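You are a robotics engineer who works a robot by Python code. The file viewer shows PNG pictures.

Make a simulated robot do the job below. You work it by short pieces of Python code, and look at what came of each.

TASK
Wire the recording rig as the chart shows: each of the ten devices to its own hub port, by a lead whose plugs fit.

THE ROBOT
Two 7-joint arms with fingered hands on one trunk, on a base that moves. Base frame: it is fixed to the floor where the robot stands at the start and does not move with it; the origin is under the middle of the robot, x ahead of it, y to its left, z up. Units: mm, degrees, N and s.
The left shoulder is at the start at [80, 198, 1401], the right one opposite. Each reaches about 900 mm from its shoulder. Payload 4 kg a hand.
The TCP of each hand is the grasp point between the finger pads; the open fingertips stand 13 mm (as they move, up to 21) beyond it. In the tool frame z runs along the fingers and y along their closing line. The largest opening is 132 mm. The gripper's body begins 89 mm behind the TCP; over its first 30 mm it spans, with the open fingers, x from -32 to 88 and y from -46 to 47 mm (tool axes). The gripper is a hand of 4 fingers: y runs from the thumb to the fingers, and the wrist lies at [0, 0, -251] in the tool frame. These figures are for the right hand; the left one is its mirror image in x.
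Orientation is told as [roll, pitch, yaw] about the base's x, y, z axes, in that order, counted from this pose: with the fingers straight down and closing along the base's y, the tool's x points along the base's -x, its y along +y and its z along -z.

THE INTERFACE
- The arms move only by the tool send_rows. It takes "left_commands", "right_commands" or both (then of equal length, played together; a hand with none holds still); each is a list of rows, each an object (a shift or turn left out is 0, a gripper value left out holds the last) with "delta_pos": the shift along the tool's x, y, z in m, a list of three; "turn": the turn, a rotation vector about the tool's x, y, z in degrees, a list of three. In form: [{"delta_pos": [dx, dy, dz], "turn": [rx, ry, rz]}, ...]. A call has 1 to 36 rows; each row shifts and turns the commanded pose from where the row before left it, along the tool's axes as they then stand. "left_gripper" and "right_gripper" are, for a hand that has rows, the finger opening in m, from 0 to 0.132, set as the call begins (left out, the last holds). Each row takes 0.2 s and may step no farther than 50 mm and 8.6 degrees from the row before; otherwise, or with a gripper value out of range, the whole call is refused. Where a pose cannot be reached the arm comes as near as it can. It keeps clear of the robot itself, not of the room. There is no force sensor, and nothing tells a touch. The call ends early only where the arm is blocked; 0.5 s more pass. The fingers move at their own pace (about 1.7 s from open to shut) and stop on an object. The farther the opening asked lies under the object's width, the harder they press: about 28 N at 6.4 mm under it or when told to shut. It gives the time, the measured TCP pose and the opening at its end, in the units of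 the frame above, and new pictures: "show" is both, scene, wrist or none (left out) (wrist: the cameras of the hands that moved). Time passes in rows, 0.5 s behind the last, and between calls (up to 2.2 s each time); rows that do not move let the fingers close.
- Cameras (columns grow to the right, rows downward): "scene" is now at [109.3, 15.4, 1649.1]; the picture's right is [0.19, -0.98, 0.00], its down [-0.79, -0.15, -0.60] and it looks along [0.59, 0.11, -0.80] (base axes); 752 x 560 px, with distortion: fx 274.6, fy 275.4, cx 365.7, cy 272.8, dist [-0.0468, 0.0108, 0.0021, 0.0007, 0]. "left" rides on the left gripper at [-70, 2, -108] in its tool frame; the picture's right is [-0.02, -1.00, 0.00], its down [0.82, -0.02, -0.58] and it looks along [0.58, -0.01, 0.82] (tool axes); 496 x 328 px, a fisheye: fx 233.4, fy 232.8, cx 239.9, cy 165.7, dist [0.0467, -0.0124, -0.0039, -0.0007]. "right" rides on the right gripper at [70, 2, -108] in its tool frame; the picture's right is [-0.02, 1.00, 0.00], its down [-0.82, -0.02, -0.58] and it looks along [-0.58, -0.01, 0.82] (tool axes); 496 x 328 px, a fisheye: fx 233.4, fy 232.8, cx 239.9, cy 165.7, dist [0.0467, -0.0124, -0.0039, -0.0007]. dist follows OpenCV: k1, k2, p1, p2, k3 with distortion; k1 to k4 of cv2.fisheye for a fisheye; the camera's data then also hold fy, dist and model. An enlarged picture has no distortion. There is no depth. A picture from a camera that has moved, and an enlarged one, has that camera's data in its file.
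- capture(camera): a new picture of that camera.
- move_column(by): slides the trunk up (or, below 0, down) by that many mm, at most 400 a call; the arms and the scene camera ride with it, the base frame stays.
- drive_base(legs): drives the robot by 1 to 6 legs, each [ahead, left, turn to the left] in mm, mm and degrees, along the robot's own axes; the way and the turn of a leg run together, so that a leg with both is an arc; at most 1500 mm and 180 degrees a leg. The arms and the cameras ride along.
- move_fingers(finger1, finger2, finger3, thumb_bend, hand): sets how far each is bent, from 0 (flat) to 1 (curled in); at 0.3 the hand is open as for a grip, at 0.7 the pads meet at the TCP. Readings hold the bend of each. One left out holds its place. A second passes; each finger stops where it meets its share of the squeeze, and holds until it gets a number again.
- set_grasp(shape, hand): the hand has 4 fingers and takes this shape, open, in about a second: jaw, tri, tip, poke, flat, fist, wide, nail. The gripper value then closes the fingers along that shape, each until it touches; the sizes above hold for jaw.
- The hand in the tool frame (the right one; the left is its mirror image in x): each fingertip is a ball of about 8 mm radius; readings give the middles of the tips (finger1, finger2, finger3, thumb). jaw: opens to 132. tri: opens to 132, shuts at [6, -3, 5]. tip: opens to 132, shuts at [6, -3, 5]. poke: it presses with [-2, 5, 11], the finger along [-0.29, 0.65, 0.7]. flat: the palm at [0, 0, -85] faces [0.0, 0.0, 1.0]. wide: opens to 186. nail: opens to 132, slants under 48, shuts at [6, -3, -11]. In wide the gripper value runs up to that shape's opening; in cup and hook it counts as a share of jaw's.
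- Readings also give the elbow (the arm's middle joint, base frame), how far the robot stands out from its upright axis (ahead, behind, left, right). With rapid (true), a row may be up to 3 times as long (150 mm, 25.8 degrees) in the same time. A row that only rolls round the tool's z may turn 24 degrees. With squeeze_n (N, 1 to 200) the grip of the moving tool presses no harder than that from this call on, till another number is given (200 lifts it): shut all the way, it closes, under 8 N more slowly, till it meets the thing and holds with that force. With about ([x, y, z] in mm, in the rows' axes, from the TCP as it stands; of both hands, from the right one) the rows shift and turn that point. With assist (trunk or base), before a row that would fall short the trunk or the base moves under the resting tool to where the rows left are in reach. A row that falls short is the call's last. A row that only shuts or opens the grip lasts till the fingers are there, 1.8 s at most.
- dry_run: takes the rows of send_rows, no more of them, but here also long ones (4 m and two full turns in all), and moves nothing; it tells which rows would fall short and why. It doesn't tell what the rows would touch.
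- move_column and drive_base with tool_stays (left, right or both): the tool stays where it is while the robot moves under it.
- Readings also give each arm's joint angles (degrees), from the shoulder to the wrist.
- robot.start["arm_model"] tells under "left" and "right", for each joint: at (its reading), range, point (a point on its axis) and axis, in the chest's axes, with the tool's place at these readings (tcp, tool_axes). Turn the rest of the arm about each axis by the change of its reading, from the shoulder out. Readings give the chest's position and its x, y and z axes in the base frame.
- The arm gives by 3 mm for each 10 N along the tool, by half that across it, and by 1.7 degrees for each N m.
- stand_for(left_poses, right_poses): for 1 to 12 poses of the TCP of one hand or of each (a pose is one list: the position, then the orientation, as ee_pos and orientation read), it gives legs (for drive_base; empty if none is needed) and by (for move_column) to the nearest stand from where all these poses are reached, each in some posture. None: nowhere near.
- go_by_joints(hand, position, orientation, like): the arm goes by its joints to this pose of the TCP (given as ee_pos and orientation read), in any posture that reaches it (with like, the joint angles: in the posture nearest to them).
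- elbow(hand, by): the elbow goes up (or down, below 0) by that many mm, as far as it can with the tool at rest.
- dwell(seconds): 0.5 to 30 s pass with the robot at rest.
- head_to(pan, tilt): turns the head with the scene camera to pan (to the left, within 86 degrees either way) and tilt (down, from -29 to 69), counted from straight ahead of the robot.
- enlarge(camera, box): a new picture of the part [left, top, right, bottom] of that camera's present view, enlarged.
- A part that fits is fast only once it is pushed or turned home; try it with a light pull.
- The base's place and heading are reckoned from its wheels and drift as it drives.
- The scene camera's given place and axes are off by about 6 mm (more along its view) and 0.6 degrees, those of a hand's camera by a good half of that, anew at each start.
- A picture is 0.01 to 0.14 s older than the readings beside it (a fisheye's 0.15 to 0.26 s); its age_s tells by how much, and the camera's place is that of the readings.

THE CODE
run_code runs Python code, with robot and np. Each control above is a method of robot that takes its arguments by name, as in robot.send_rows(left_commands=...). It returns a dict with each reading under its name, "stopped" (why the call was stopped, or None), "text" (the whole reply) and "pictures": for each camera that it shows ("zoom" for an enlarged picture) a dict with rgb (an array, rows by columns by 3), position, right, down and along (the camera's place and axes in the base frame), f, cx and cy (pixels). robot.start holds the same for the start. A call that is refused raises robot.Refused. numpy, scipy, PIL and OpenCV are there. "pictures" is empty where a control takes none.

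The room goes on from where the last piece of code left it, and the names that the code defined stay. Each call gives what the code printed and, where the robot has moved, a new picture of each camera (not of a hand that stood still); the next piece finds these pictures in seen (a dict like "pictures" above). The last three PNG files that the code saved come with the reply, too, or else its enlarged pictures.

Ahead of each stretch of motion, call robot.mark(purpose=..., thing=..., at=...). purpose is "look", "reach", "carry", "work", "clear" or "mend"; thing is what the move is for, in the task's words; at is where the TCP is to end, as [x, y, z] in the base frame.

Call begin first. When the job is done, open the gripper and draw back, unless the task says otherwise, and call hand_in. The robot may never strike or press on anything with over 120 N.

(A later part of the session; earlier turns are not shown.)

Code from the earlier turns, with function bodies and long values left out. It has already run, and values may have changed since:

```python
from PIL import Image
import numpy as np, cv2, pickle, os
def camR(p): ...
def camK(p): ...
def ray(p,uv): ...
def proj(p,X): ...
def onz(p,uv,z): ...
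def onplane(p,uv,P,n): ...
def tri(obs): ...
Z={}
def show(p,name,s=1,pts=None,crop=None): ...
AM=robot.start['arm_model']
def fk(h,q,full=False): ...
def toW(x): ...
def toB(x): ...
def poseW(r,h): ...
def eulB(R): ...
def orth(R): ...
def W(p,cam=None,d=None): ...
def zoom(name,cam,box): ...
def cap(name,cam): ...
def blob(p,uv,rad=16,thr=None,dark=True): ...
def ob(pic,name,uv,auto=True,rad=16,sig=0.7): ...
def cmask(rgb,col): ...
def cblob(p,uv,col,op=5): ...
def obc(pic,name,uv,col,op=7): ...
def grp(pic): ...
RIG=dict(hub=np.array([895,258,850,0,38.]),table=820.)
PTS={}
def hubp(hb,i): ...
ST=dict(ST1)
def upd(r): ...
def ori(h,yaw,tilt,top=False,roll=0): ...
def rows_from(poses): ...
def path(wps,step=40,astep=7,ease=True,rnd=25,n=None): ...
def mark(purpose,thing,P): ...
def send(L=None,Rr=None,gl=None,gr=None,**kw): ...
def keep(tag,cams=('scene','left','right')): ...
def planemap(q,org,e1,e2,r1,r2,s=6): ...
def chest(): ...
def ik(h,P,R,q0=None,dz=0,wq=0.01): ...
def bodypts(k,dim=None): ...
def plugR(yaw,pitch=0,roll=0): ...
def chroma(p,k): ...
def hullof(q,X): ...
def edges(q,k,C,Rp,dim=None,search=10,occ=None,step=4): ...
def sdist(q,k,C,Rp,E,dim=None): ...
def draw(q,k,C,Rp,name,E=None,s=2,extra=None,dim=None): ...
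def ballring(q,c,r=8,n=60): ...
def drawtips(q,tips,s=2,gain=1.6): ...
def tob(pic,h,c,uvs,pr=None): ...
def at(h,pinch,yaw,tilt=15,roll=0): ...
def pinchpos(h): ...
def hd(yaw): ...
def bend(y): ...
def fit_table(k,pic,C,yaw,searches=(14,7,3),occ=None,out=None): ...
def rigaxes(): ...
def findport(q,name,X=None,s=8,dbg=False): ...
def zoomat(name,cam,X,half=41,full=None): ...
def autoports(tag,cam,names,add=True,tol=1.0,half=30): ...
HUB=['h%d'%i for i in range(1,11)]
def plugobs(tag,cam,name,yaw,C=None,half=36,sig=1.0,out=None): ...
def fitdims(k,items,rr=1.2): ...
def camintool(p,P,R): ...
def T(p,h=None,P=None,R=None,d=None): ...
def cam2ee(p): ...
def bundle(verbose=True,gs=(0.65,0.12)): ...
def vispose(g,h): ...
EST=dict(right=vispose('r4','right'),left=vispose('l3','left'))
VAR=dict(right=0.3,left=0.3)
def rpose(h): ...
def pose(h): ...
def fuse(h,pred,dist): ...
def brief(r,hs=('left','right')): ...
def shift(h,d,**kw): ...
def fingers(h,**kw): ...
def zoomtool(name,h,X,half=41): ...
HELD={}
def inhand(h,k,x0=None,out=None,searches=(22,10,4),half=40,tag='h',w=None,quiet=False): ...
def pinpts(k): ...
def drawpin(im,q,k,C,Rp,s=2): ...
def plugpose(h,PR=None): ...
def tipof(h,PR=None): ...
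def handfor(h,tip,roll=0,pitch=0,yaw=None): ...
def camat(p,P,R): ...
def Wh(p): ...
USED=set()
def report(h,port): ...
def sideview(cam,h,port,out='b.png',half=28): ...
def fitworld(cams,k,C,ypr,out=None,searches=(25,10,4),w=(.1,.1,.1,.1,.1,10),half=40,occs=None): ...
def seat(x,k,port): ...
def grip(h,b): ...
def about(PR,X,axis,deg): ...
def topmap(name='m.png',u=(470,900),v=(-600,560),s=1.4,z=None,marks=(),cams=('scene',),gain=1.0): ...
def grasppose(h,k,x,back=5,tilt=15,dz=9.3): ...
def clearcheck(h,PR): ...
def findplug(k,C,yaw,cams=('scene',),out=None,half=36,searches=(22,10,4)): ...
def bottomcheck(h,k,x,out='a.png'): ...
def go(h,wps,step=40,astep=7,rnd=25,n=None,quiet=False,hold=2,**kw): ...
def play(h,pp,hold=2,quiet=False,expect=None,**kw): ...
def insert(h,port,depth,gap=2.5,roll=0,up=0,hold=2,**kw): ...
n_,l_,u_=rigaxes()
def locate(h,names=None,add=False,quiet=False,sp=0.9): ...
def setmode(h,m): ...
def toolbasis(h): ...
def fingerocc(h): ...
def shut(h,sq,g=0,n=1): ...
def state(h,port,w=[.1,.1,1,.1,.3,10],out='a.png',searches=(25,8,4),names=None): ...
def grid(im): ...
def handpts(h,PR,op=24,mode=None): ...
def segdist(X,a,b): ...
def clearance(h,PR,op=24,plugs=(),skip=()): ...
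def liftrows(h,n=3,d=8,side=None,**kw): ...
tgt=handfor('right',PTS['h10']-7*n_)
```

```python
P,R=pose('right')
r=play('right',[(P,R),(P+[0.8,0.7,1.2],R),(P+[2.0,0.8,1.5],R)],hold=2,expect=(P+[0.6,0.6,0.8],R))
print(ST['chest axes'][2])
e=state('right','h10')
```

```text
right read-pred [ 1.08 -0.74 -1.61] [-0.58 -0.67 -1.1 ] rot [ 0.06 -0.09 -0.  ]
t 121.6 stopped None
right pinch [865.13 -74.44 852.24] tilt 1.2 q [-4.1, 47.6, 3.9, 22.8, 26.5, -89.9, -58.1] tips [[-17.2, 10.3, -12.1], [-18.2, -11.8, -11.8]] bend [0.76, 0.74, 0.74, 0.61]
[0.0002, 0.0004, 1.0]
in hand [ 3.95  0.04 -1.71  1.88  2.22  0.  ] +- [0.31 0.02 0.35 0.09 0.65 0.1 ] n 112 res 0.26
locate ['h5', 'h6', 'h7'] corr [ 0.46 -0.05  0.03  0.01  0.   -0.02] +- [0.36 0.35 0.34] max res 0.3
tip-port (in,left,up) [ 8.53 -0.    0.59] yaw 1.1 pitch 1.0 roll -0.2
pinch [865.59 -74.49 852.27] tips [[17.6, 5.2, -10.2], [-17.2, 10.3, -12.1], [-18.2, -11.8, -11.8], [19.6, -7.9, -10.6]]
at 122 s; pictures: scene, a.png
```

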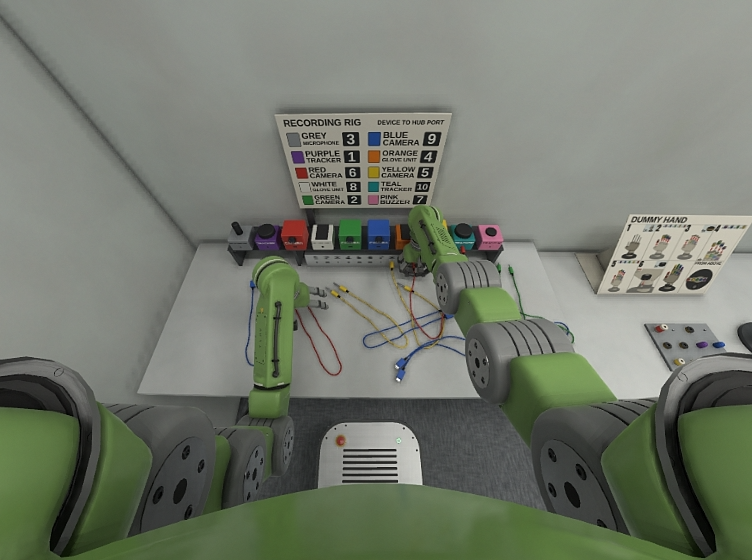

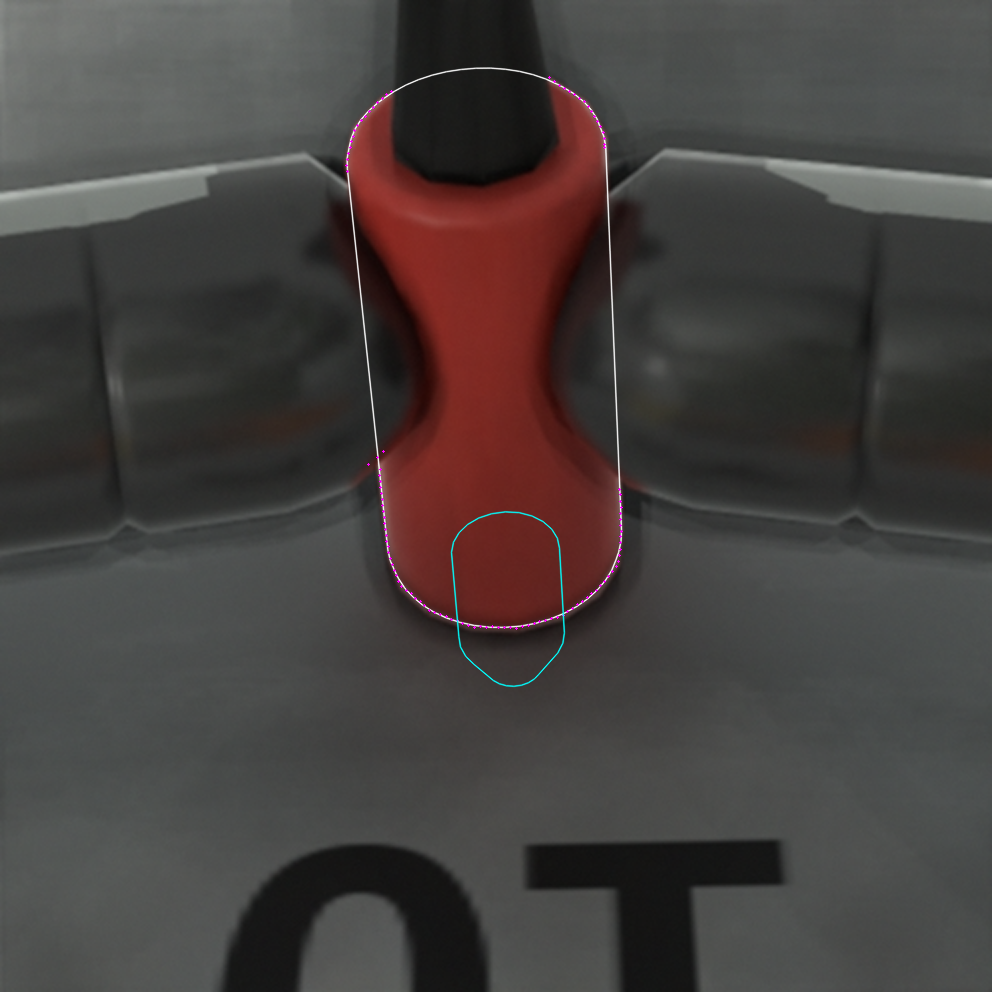

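```python
def pulltest(h,port,back,down=0,**kw):
    P,R=pose(h); mark('work','plug in %s: light pull'%PNAME[port],P-2*n_); d=-back*n_-down*u_
    r=play(h,[(P,R),(P+d/2,R),(P+d,R)],hold=2,expect=(P-0.3*n_,R),quiet=True); print('chest',ST['chest axes'][2]); return state(h,port,**kw)
PNAME={k:'hub port '+k[1:] for k in HUB}; PNAME.update(grey='the grey microphone',purple='the purple tracker',red='the red camera',white='the white glove unit',green='the green camera',blue='the blue camera',orange='the orange glove unit',yellow='the yellow camera',teal='the teal tracker',pink='the pink buzzer')
e=pulltest('right','h10',6.5,2.0)
```

```text
right read-pred [ 1.73 -0.36  1.64] [-0.64  0.3  -0.21] rot [ 0.11  0.03 -0.22]
chest [0.0028, 0.0006, 1.0]
in hand [ 4.2  -0.04 -1.8   1.33  0.78  0.  ] +- [0.33 0.02 0.37 0.09 0.65 0.1 ] n 107 res 0.24
locate ['h5', 'h6', 'h7'] corr [-0.48  0.36  0.34  0.   -0.    0.02] +- [0.36 0.35 0.35] max res 0.2
tip-port (in,left,up) [ 8.23 -0.11  0.59] yaw 0.4 pitch -0.5 roll -0.0
pinch [865.05 -74.23 852.91] tips [[17.6, 5.2, -10.2], [-17.2, 10.3, -12.1], [-18.2, -11.8, -11.8], [19.6, -7.9, -10.6]]
at 123 s; pictures: scene, a.png
```

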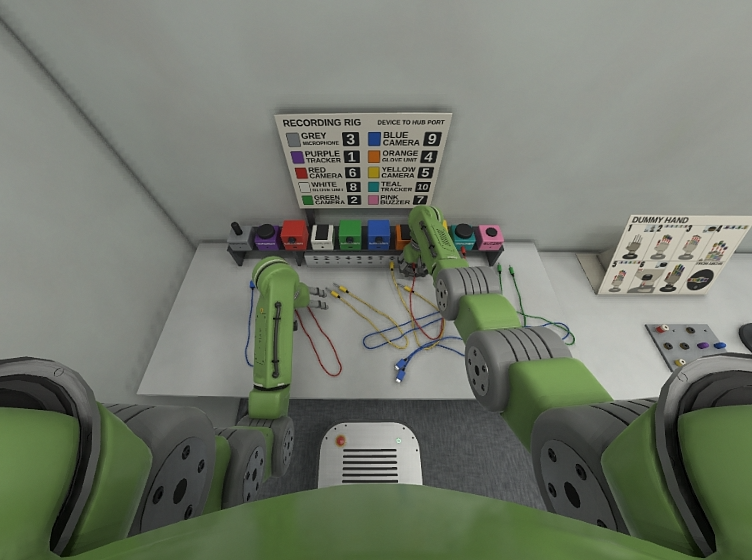

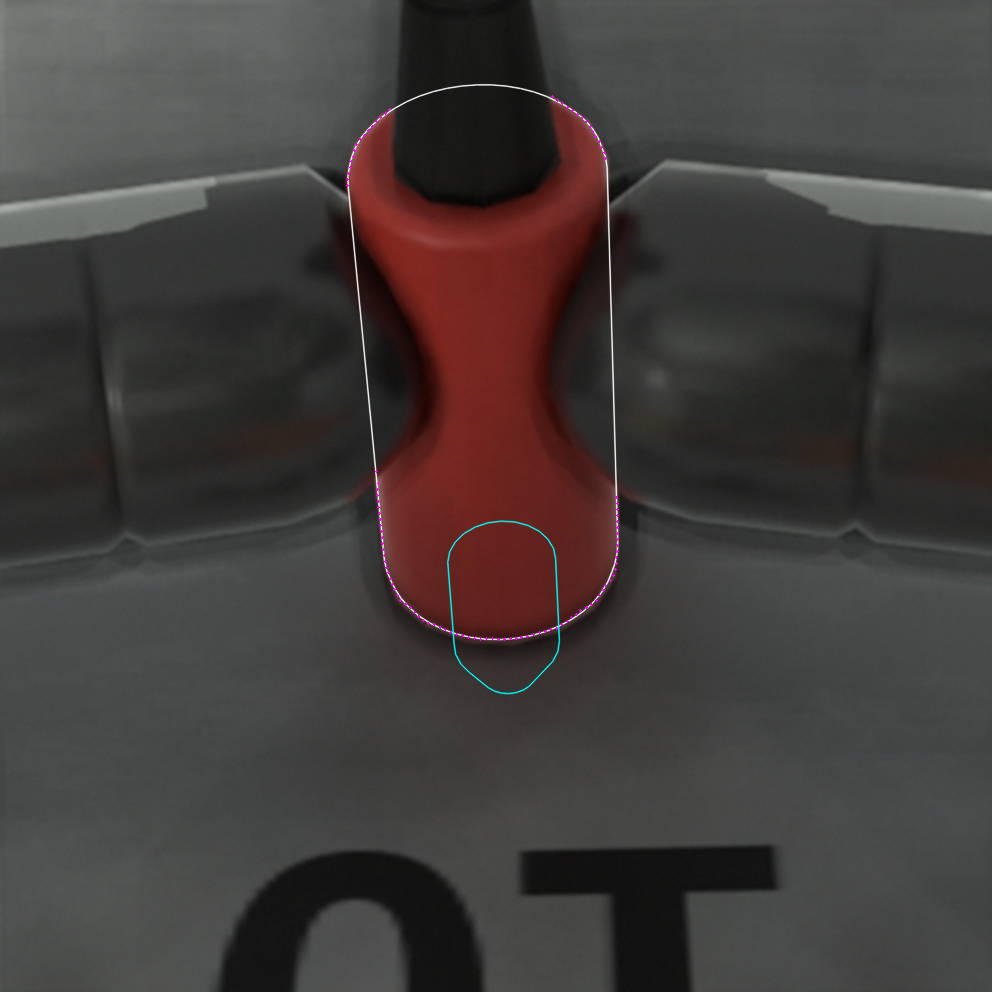

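```python
USED.add('h10'); HELD.pop('right',None)
topmap('a.png',u=(470,920),v=(-620,-100),s=2.6)
topmap('b.png',u=(470,920),v=(-200,320),s=2.6)
```

```text
at 123 s; pictures: a.png, b.png
```

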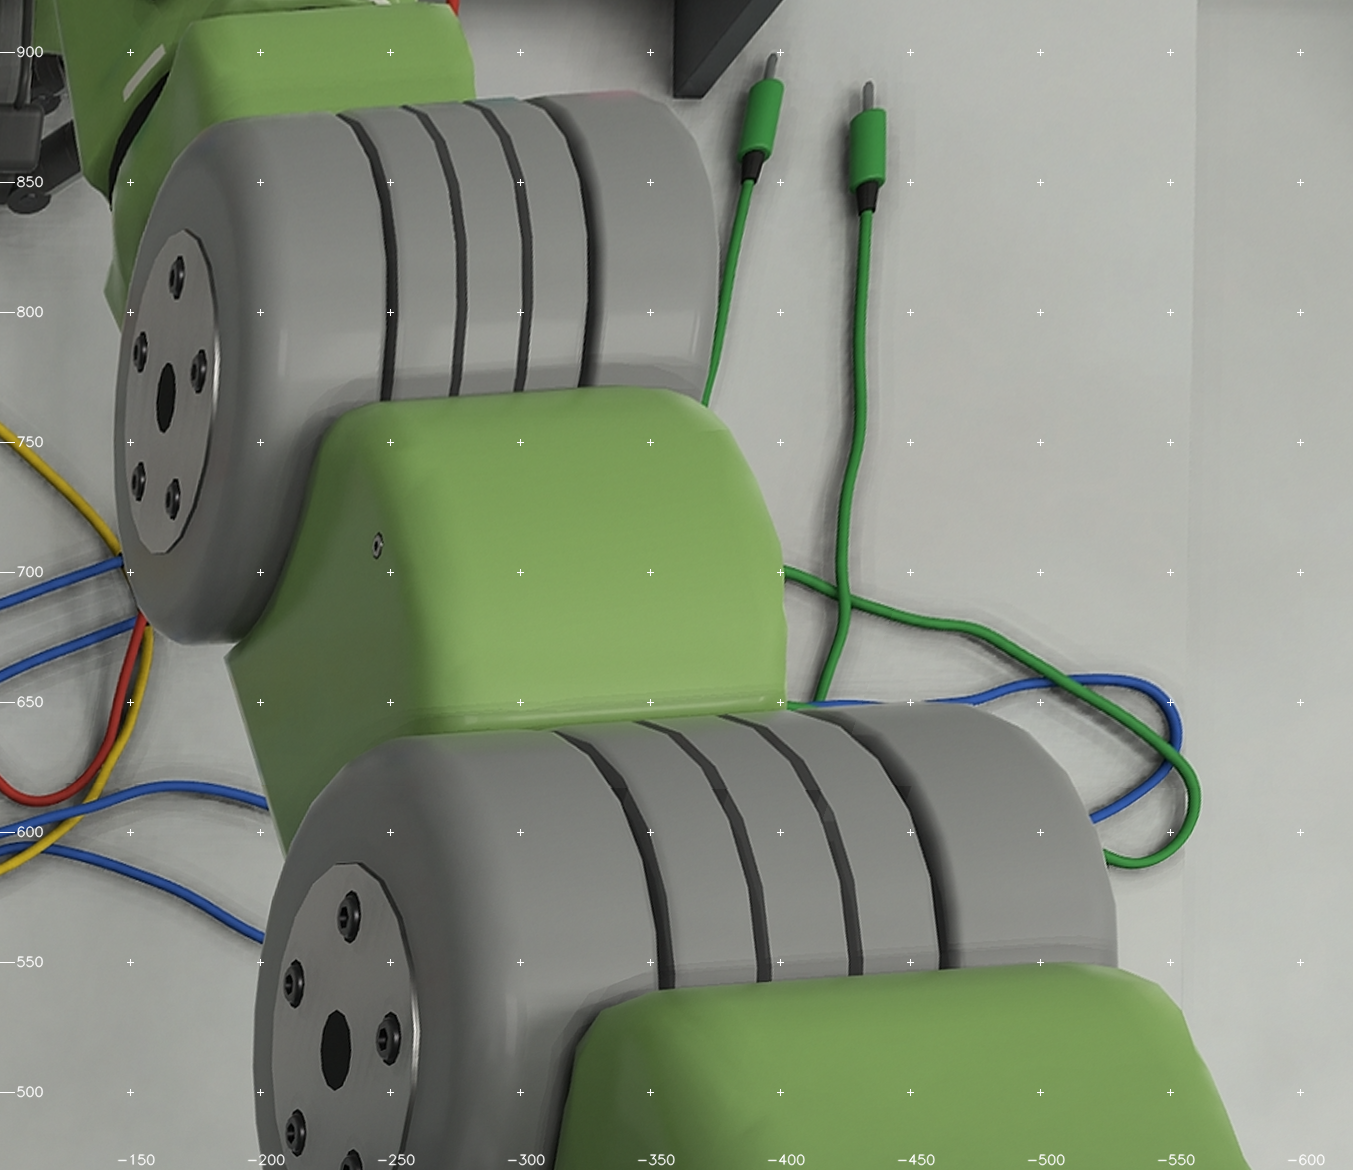

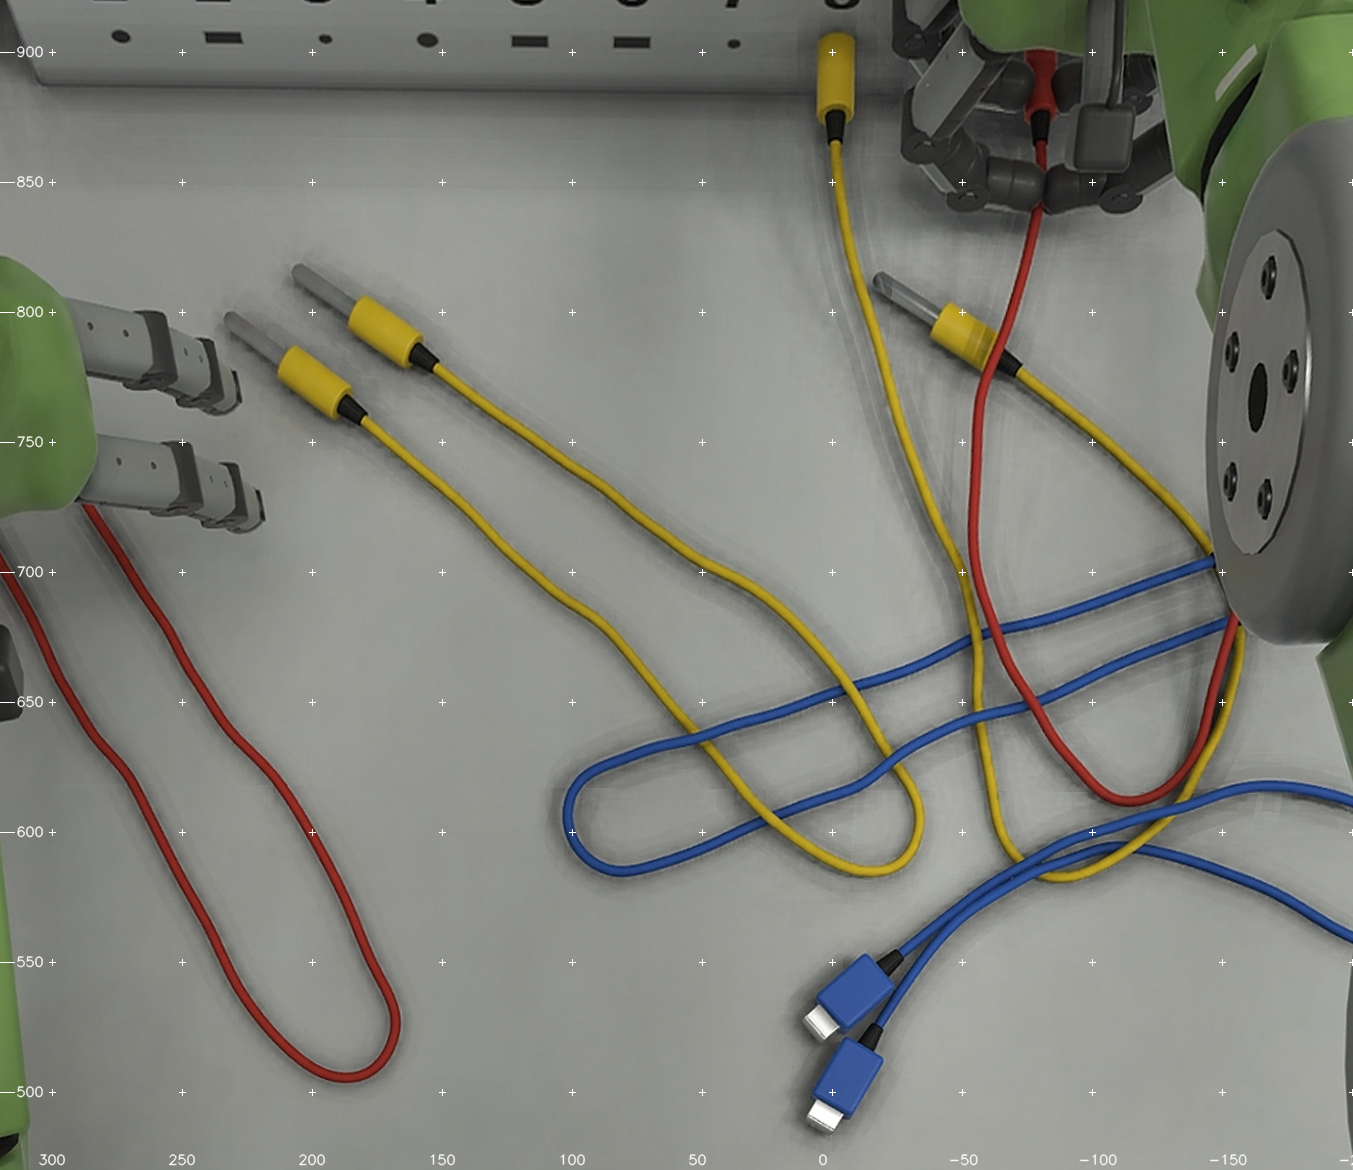

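```python
Xc=np.array([650,-400,823.]); c=[]
for k,p in Z.items():
    if p.get('cam')!='scene': continue
    try:
        q=W(p); uv=proj(q,Xc); H_,W_=p['rgb'].shape[:2]
        if 0<uv[0]<W_ and 0<uv[1]<H_: c.append((k,round(p['f']),uv.round(0)))
    except Exception as e: pass
print(c)
```

```text
[('s_R', 1194, array([489., 275.])), ('t', 1271, array([568.,  71.])), ('s1', 275, array([520., 326.])), ('s1_d', 1109, array([494., 293.])), ('s2', 275, array([520., 326.])), ('s3', 275, array([520., 326.])), ('_fscene', 275, array([520., 326.])), ('s4', 275, array([520., 326.])), ('s', 275, array([520., 326.]))]
at 123 s; pictures: none, as the robot has not moved
```

```python
ims=[]
for k in ('s_R','s1_d'):
    q=W(Z[k]); im=planemap(q,np.array([0,0,823.]),np.array([0,-1.,0]),np.array([-1.,0,0]),(240,580),(-760,-520),4)
    ims.append(np.clip(im*1.2,0,255).astype(np.uint8))
Image.fromarray(ims[0]).save('a.png'); Image.fromarray(ims[1]).save('b.png')
```

```text
at 123 s; pictures: a.png, b.png
```

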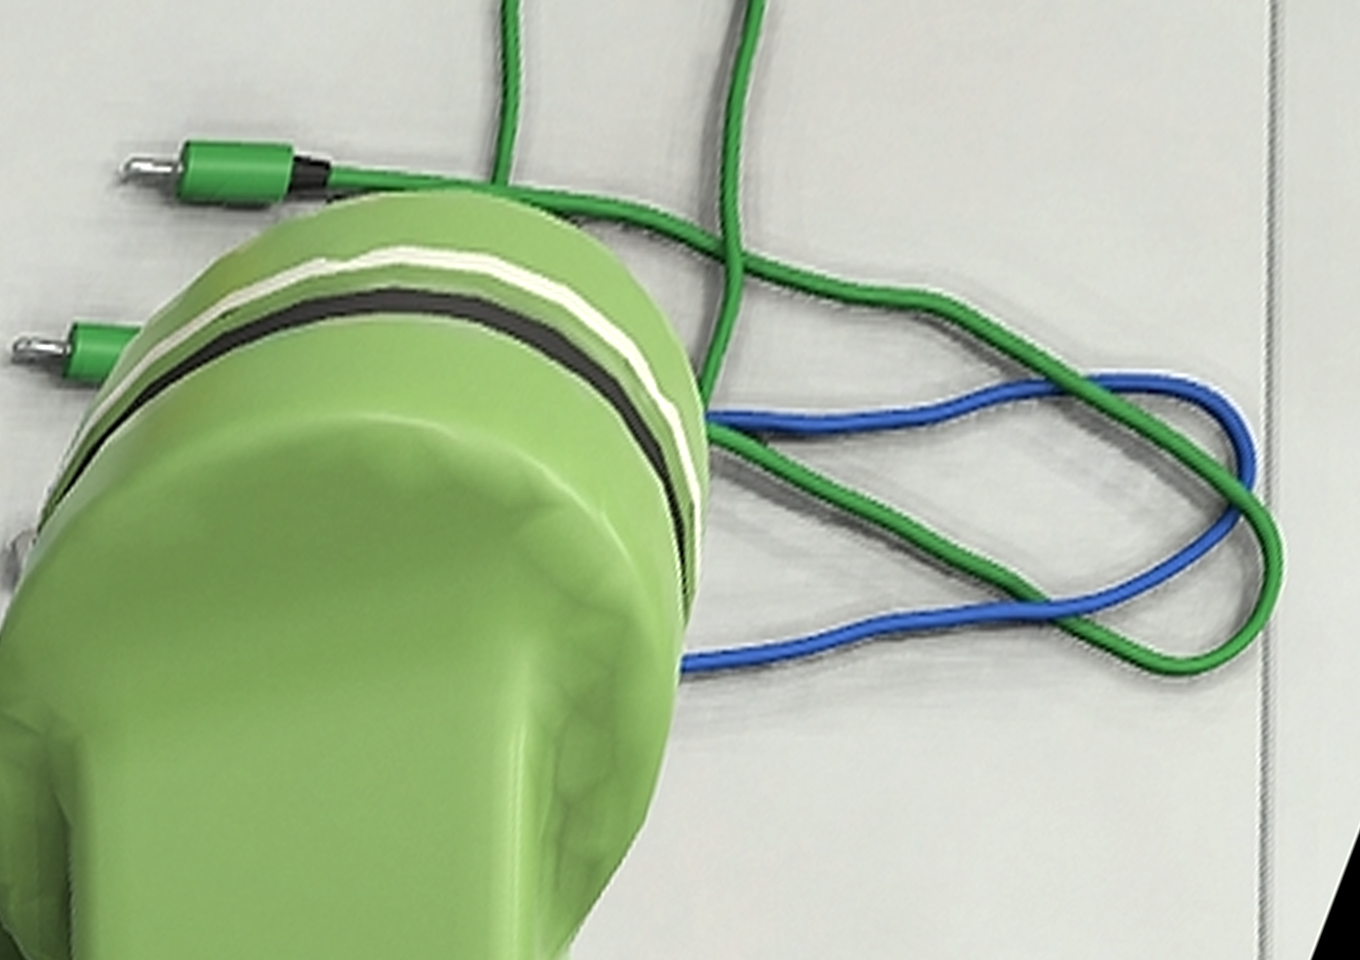

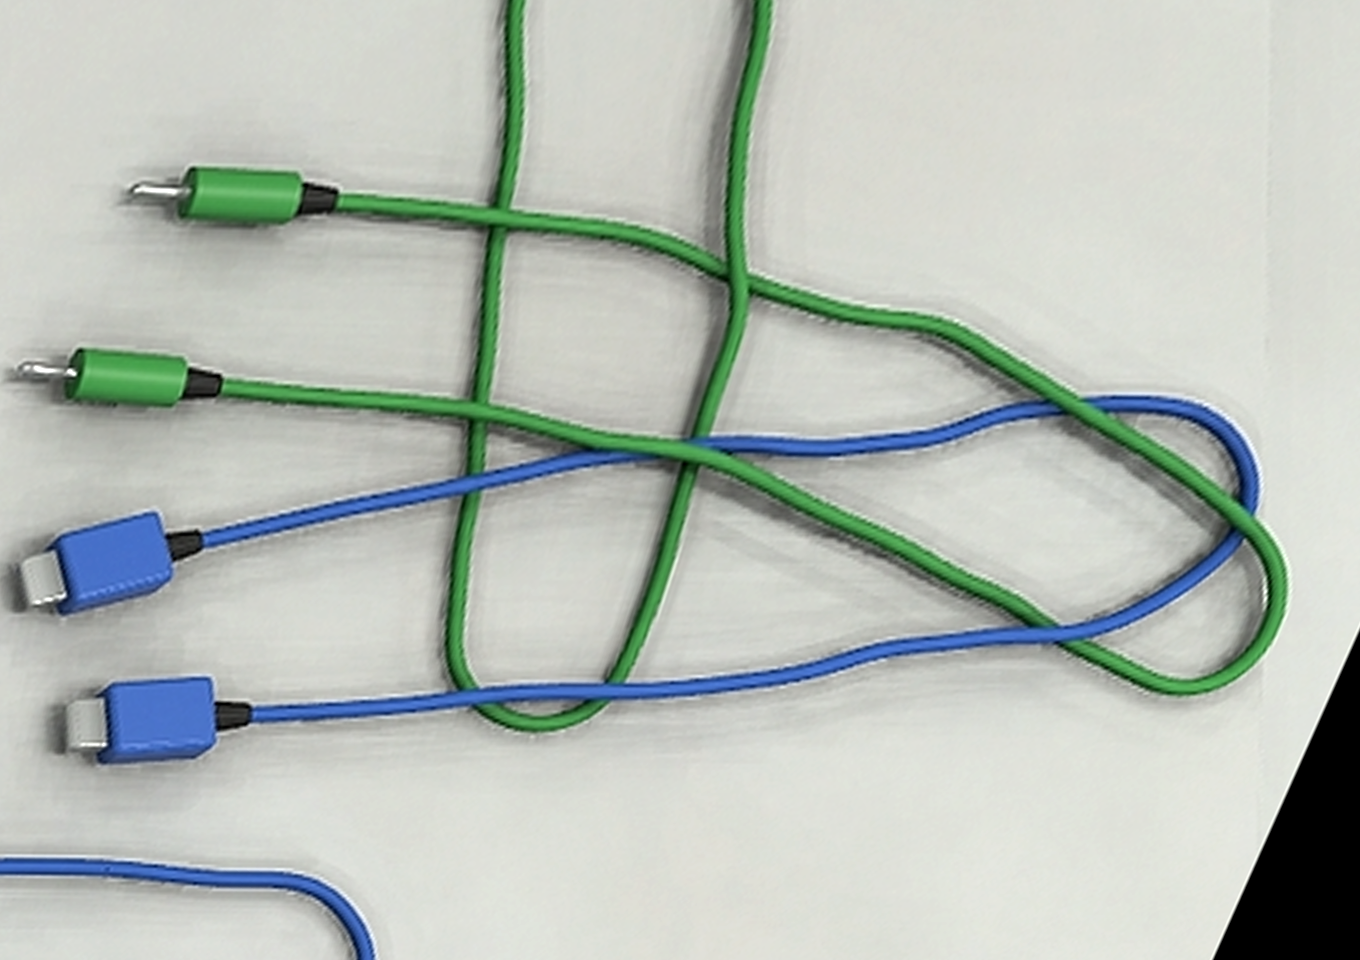

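```python
full=Wh(cap('_fleft','left')); print(full['position'])
for X in ([865,-74,980],[876,51,977],[876,143,977],[878,327,977]): print(X,proj(full,np.array(X,float)))
p=zoom('lz','left',[0,130,130,260]); show(p,'a.png',s=2)
p=zoomat('lz2','left',np.array([878,327,977.]),30,full); 
if p is not None: show(p,'b.png',s=1.5)
print(ST['stands out'], ST['robot x, y, heading'], ST['trunk travel left (down, up)'])
```

```text
[ 584.64  268.2  1016.76]
[865, -74, 980] [-27.53 235.52]
[876, 51, 977] [ 30.8  260.05]
[876, 143, 977] [ 88.81 277.3 ]
[878, 327, 977] [238.07 296.91]
[698.0, 275.0, 290.0, 275.0] [195.3, 122.5, 10.8] [-811.0, 29.0]
at 123 s; pictures: a.png, b.png
```

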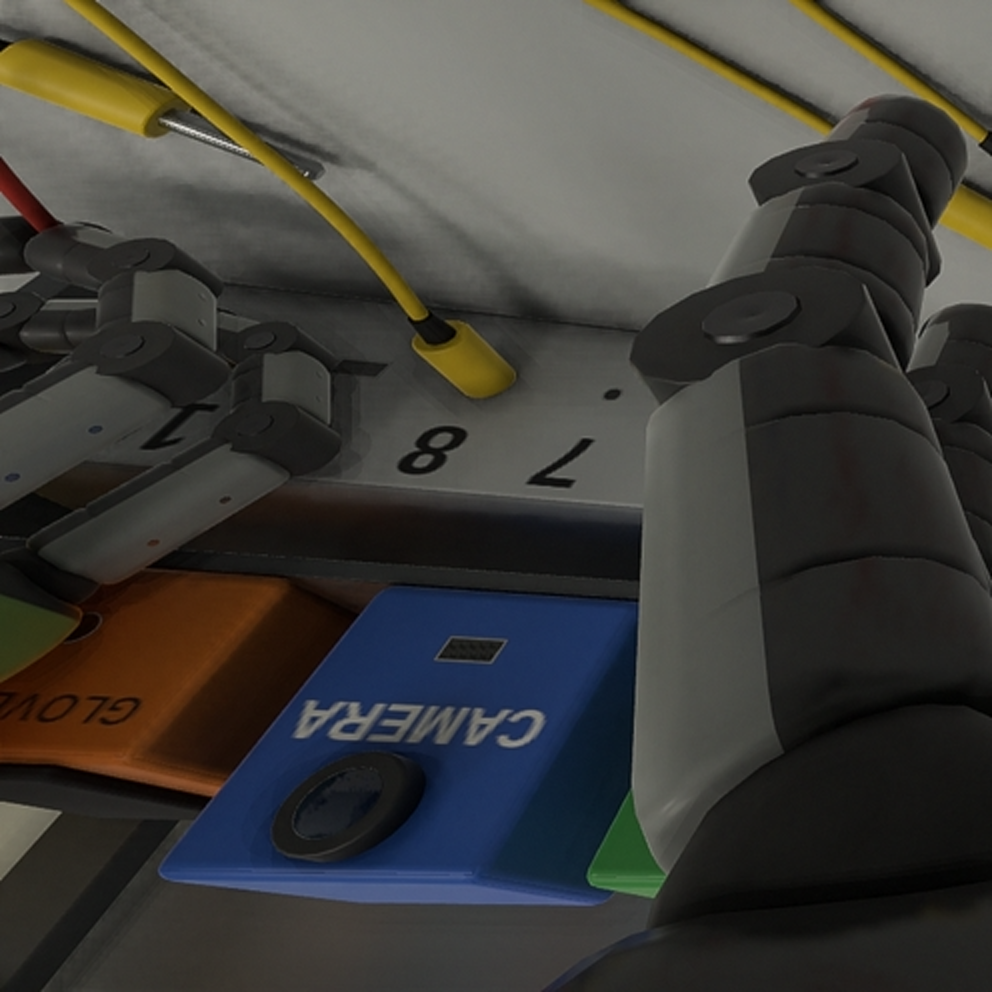

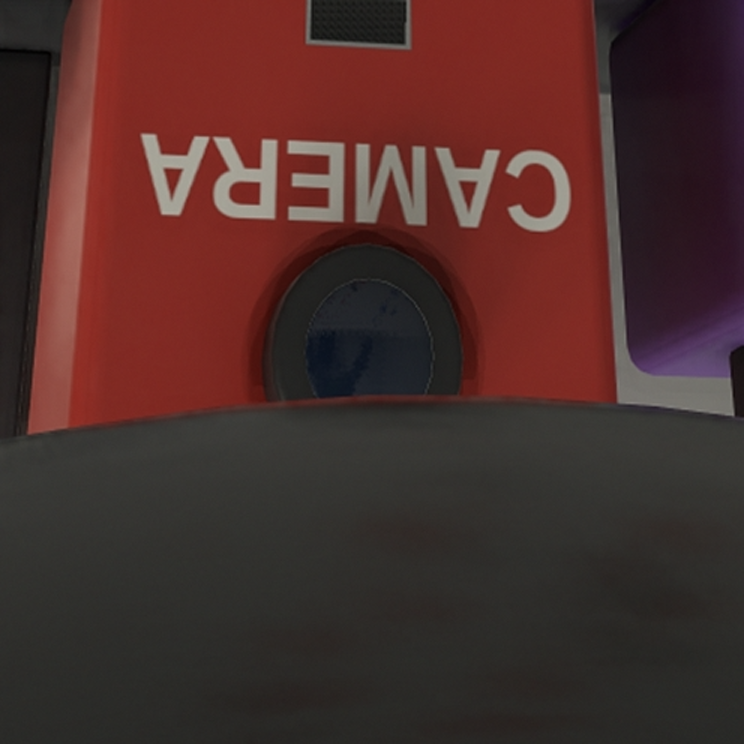

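```python
q=Wh(Z['lz'])
for nm,uv in [('lens',(336/2,810/2)),('port',(470/2,650/2))]:
    X=onplane(q,uv,PTS['blue'],l_); print(nm,X,(X-PTS['blue'])@n_)
xa=findplug('G',[871,-392],-9); xb=findplug('G',[863,-433],0,out='a.png'); XA=xa; XB=xb
G=xa[:3]-8*hd(xa[3]); G[2]=RIG['table']+9
for dz in(0,-60,-120):
    print(dz,[ (np.round(a,0).tolist(),round(b,1)) for a,b in (ik('right',*at('right',G,-3,0),dz=dz), ik('right',*at('right',PTS['h7']-21*n_,0,0,roll=-8),dz=dz),ik('right',*at('right',PTS['h3']-21*n_,0,0),dz=dz))])
print(AM['right']['range'])
```

```text
lens [876.38  50.79 980.21] -7.4518451540302575
port [882.88  50.71 938.83] -0.9503182629164653
plug [ 871.43 -390.99  825.91  -11.      0.     -0.  ] n [36] res 0.12
plug [ 860.21 -432.13  825.91   -0.56   -0.      0.  ] n [41] res 0.06
0 [([26.0, 60.0, -12.0, 19.0, 19.0, -69.0, -95.0], np.float64(33.3)), ([-19.0, 61.0, -12.0, 19.0, 15.0, -81.0, -45.0], np.float64(8.0)), ([-29.0, 62.0, -12.0, 19.0, 19.0, -70.0, -42.0], np.float64(35.3))]
-60 [([26.0, 66.0, -12.0, 19.0, 23.0, -81.0, -91.0], np.float64(15.9)), ([-19.0, 47.0, 12.0, 22.0, 24.0, -101.0, -39.0], np.float64(0.0)), ([-29.0, 68.0, -12.0, 19.0, 23.0, -82.0, -38.0], np.float64(19.3))]
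-120 [([26.0, 71.0, -12.0, 19.0, 27.0, -92.0, -86.0], np.float64(2.5)), ([-19.0, 40.0, 28.0, 24.0, 30.0, -114.0, -34.0], np.float64(0.0)), ([-29.0, 73.0, -12.0, 19.0, 28.0, -93.0, -33.0], np.float64(7.2))]
[[-107.0, 107.0], [-66.0, 124.0], [-26.0, 95.0], [2.0, 147.0], [-164.0, 164.0], [-164.0, 164.0], [-172.0, 172.0]]
at 123 s; pictures: a.png
```

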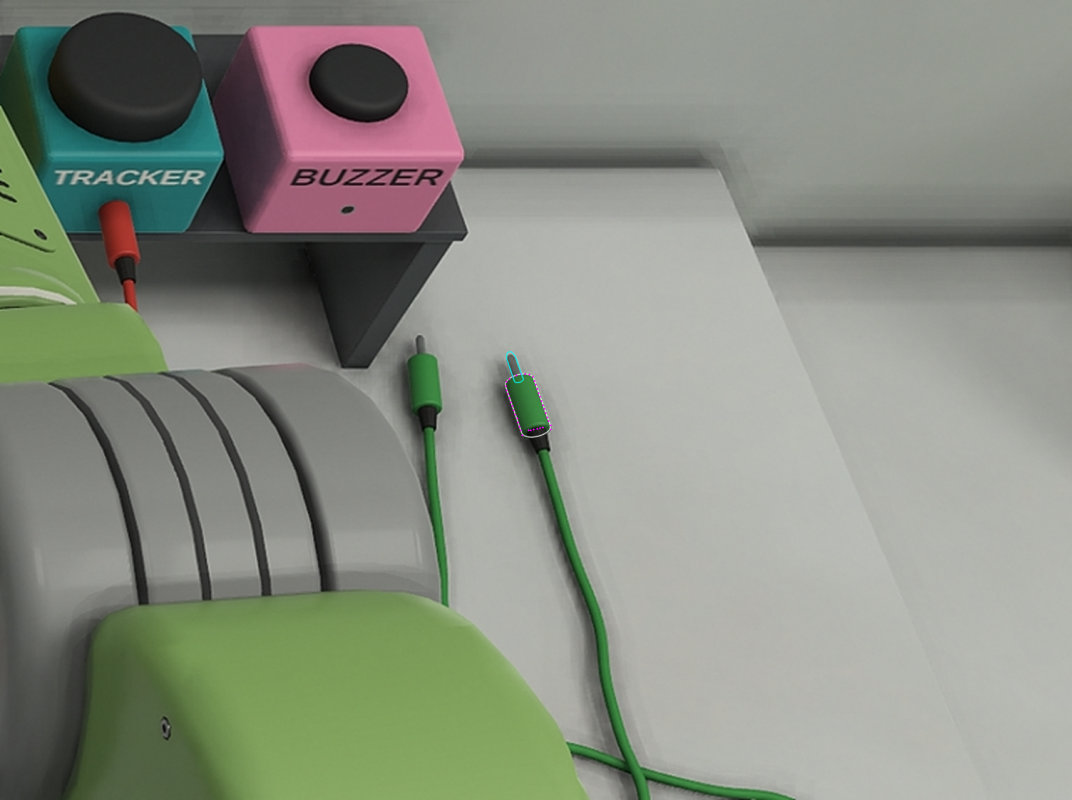

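```python
P,R=pose('right'); q=W(zoomat('wz','scene',P+R@[0,0,-130],41))
im=cv2.resize(np.ascontiguousarray(q['rgb']),None,fx=2,fy=2,interpolation=cv2.INTER_CUBIC)
an=np.linspace(0,2*np.pi,90)
for z,rad,c in[(-138,30,(255,0,0)),(-150,30,(255,0,255)),(-165,30,(0,255,255)),(-180,30,(255,255,0))]:
    uv=(proj(q,P+np.c_[rad*np.cos(an),rad*np.sin(an),np.full(90,z)]@R.T)+.5)*2
    for a in uv: cv2.circle(im,(int(a[0]),int(a[1])),1,c,-1)
for z in(-89,-119):
    uv=(proj(q,P+np.array([[-32,-46,z],[-32,47,z],[32,47,z],[32,-46,z]])@R.T)+.5)*2; cv2.polylines(im,[uv.astype(np.int32)],True,(255,255,255),1)
Image.fromarray(im).save('a.png')
```

```text
at 123 s; pictures: a.png
```

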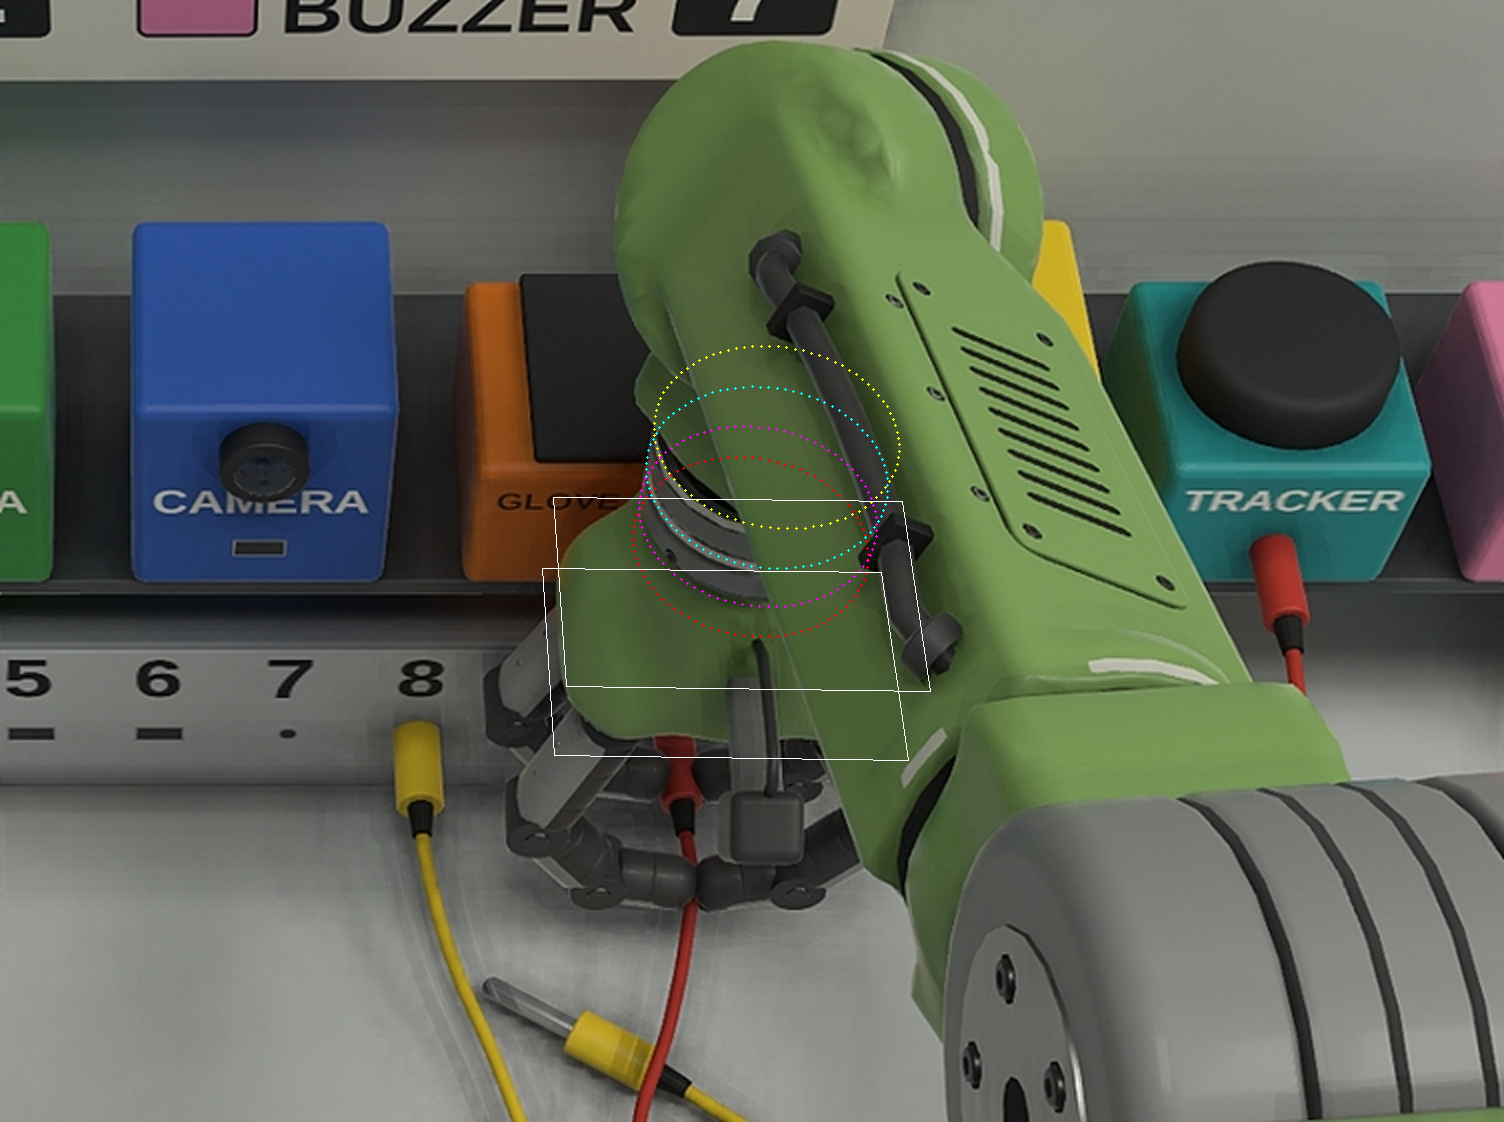

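```python
def release(h,port,g=24,spring=2.0):
    p0=pinchpos(h); mark('clear','plug in '+PNAME[port],p0+[-15,0,25]); r=shut(h,24,g=g)
    P,R=pose(h); EST[h]=(P-spring*n_,R); USED.add(port); HELD.pop(h,None); return pinchpos(h)
def column(by,stay=None):
    z0=ST['chest position'][2]
    r=upd(robot.move_column(by=by,tool_stays=stay) if stay else robot.move_column(by=by)); dz=ST['chest position'][2]-z0
    for h in('left','right'):
        P,R=pose(h); VAR[h]=4; fuse(h,(P+[0,0,0 if stay in(h,'both') else by],R),100)
    brief(r); print(ST['chest position'],dz); return r
p0=release('right','h10')
hov=XA[:3]-26*hd(-6); hov[2]=RIG['table']+48
mark('reach','plug of the green lead',hov)
r=go('right',[at('right',p0+[-14,0,28],0,0),at('right',[815,-135,965],0,0),at('right',hov+[0,0,140],-3,0)],step=44,rnd=35,hold=0)
r=column(-140,'left')
locate('right')
xa=findplug('G',XA[:3],XA[3],cams=('right',),out='a.png',half=30); XA=xa
xb=findplug('G',XB[:3],XB[3],cams=('right',),half=30); XB=xb
```

```text
t 124.4 w 25.0 [[17.7, 20.8, -10.9], [-18.2, 20.0, -11.9], [-18.1, -20.1, -10.2], [19.5, -19.6, -11.4]]
  right read-pred [ 0.69 -0.14  0.79] [0.55 1.28 0.59] rot [0.22 0.57 0.23]
t 127.9 stopped None
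right pinch [ 846.24 -387.73 1008.75] tilt 0.6 q [27.0, 48.3, 20.1, 26.9, 39.8, -118.0, -74.7] tips [[-18.2, 20.0, -11.9], [-18.1, -20.1, -10.2]] bend [0.68, 0.68, 0.68, 0.52]
  left read-pred [ 0.83 -0.41  0.57] [ 0.09 -0.07  0.22] rot [0.01 0.23 0.04]
  right read-pred [ 1.4   0.12 41.87] [-0.53  0.28 40.73] rot [-0.01  0.06  0.  ]
t 132.1 stopped None
left pinch [697.67 290.7  932.  ] tilt 14.9 q [-1.2, 1.8, 9.1, 122.3, 71.8, -165.2, -5.1] tips [[17.5, 74.1, 5.1], [17.9, -74.8, 4.9]] bend [0.3, 0.3, 0.3, 0.3]
right pinch [ 846.67 -387.53  907.96] tilt 0.7 q [27.0, 52.4, 5.8, 37.5, 40.1, -118.5, -74.3] tips [[-18.2, 20.0, -11.9], [-18.1, -20.1, -10.2]] bend [0.68, 0.68, 0.68, 0.52]
[197.1, 123.3, 1319.5] -78.5
no ports seen
plug [ 869.36 -390.62  825.91  -10.86    0.     -0.  ] n [185] res 0.77
plug [ 858.31 -431.23  825.91   -1.93    0.      0.  ] n [48] res 0.48
at 132 s; pictures: scene, right, a.png
```

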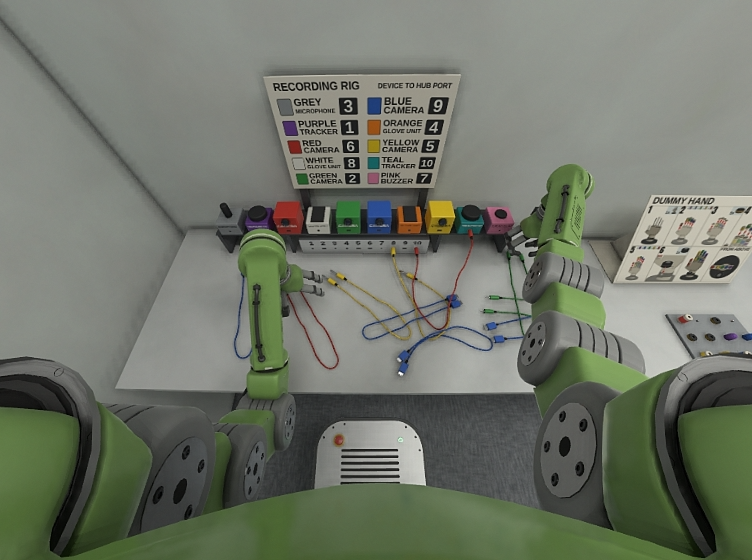

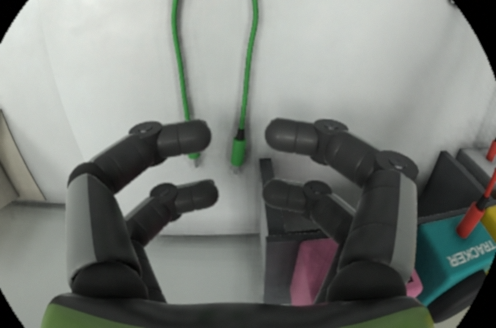

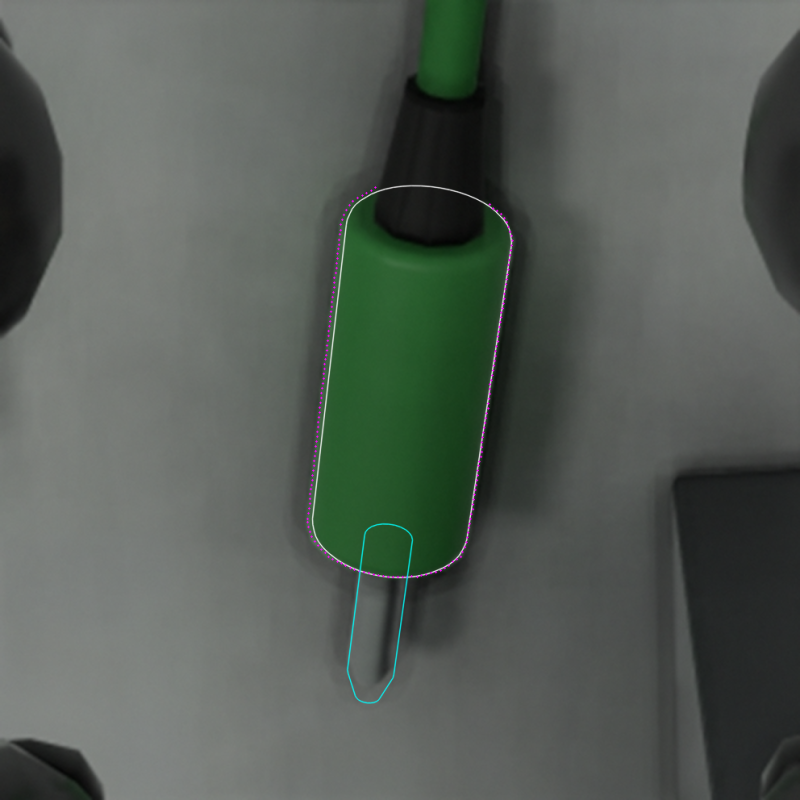

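```python
r=column(-50)
xa=findplug('G',XA[:3],XA[3],cams=('right',),out='a.png',half=34); XA=xa
xb=findplug('G',XB[:3],XB[3],cams=('right',),half=30,out='b.png')
print(findplug('G',XB[:3],XB[3]))
```

```text
left read-pred [-0.31 -0.66  0.9 ] [-0.02  1.23 -0.12] rot [-0.05  0.01 -0.01]
  right read-pred [-0.86  1.41  4.13] [-1.2   1.3   1.82] rot [ 0.03 -0.01  0.  ]
t 133.3 stopped None
left pinch [697.52 290.97 882.36] tilt 14.9 q [-1.3, 1.8, 9.0, 122.3, 71.2, -164.6, -5.7] tips [[17.5, 74.1, 5.1], [17.9, -74.8, 4.9]] bend [0.3, 0.3, 0.3, 0.3]
right pinch [ 845.69 -386.25  860.79] tilt 0.7 q [27.0, 52.9, 4.4, 38.4, 40.1, -118.6, -74.3] tips [[-18.2, 20.0, -11.9], [-18.1, -20.1, -10.2]] bend [0.68, 0.68, 0.68, 0.52]
[197.2, 123.4, 1270.3] -49.200000000000045
plug [ 869.96 -389.67  825.91  -10.7     0.      0.  ] n [184] res 0.83
plug [ 858.19 -430.82  825.91   -0.8    -0.     -0.  ] n [123] res 0.67
plug [ 864.23 -431.82  825.91    1.21    0.     -0.  ] n [22] res 0.38
[ 864.23 -431.82  825.91    1.21    0.     -0.  ]
at 133 s; pictures: scene, right, left, a.png, b.png
```

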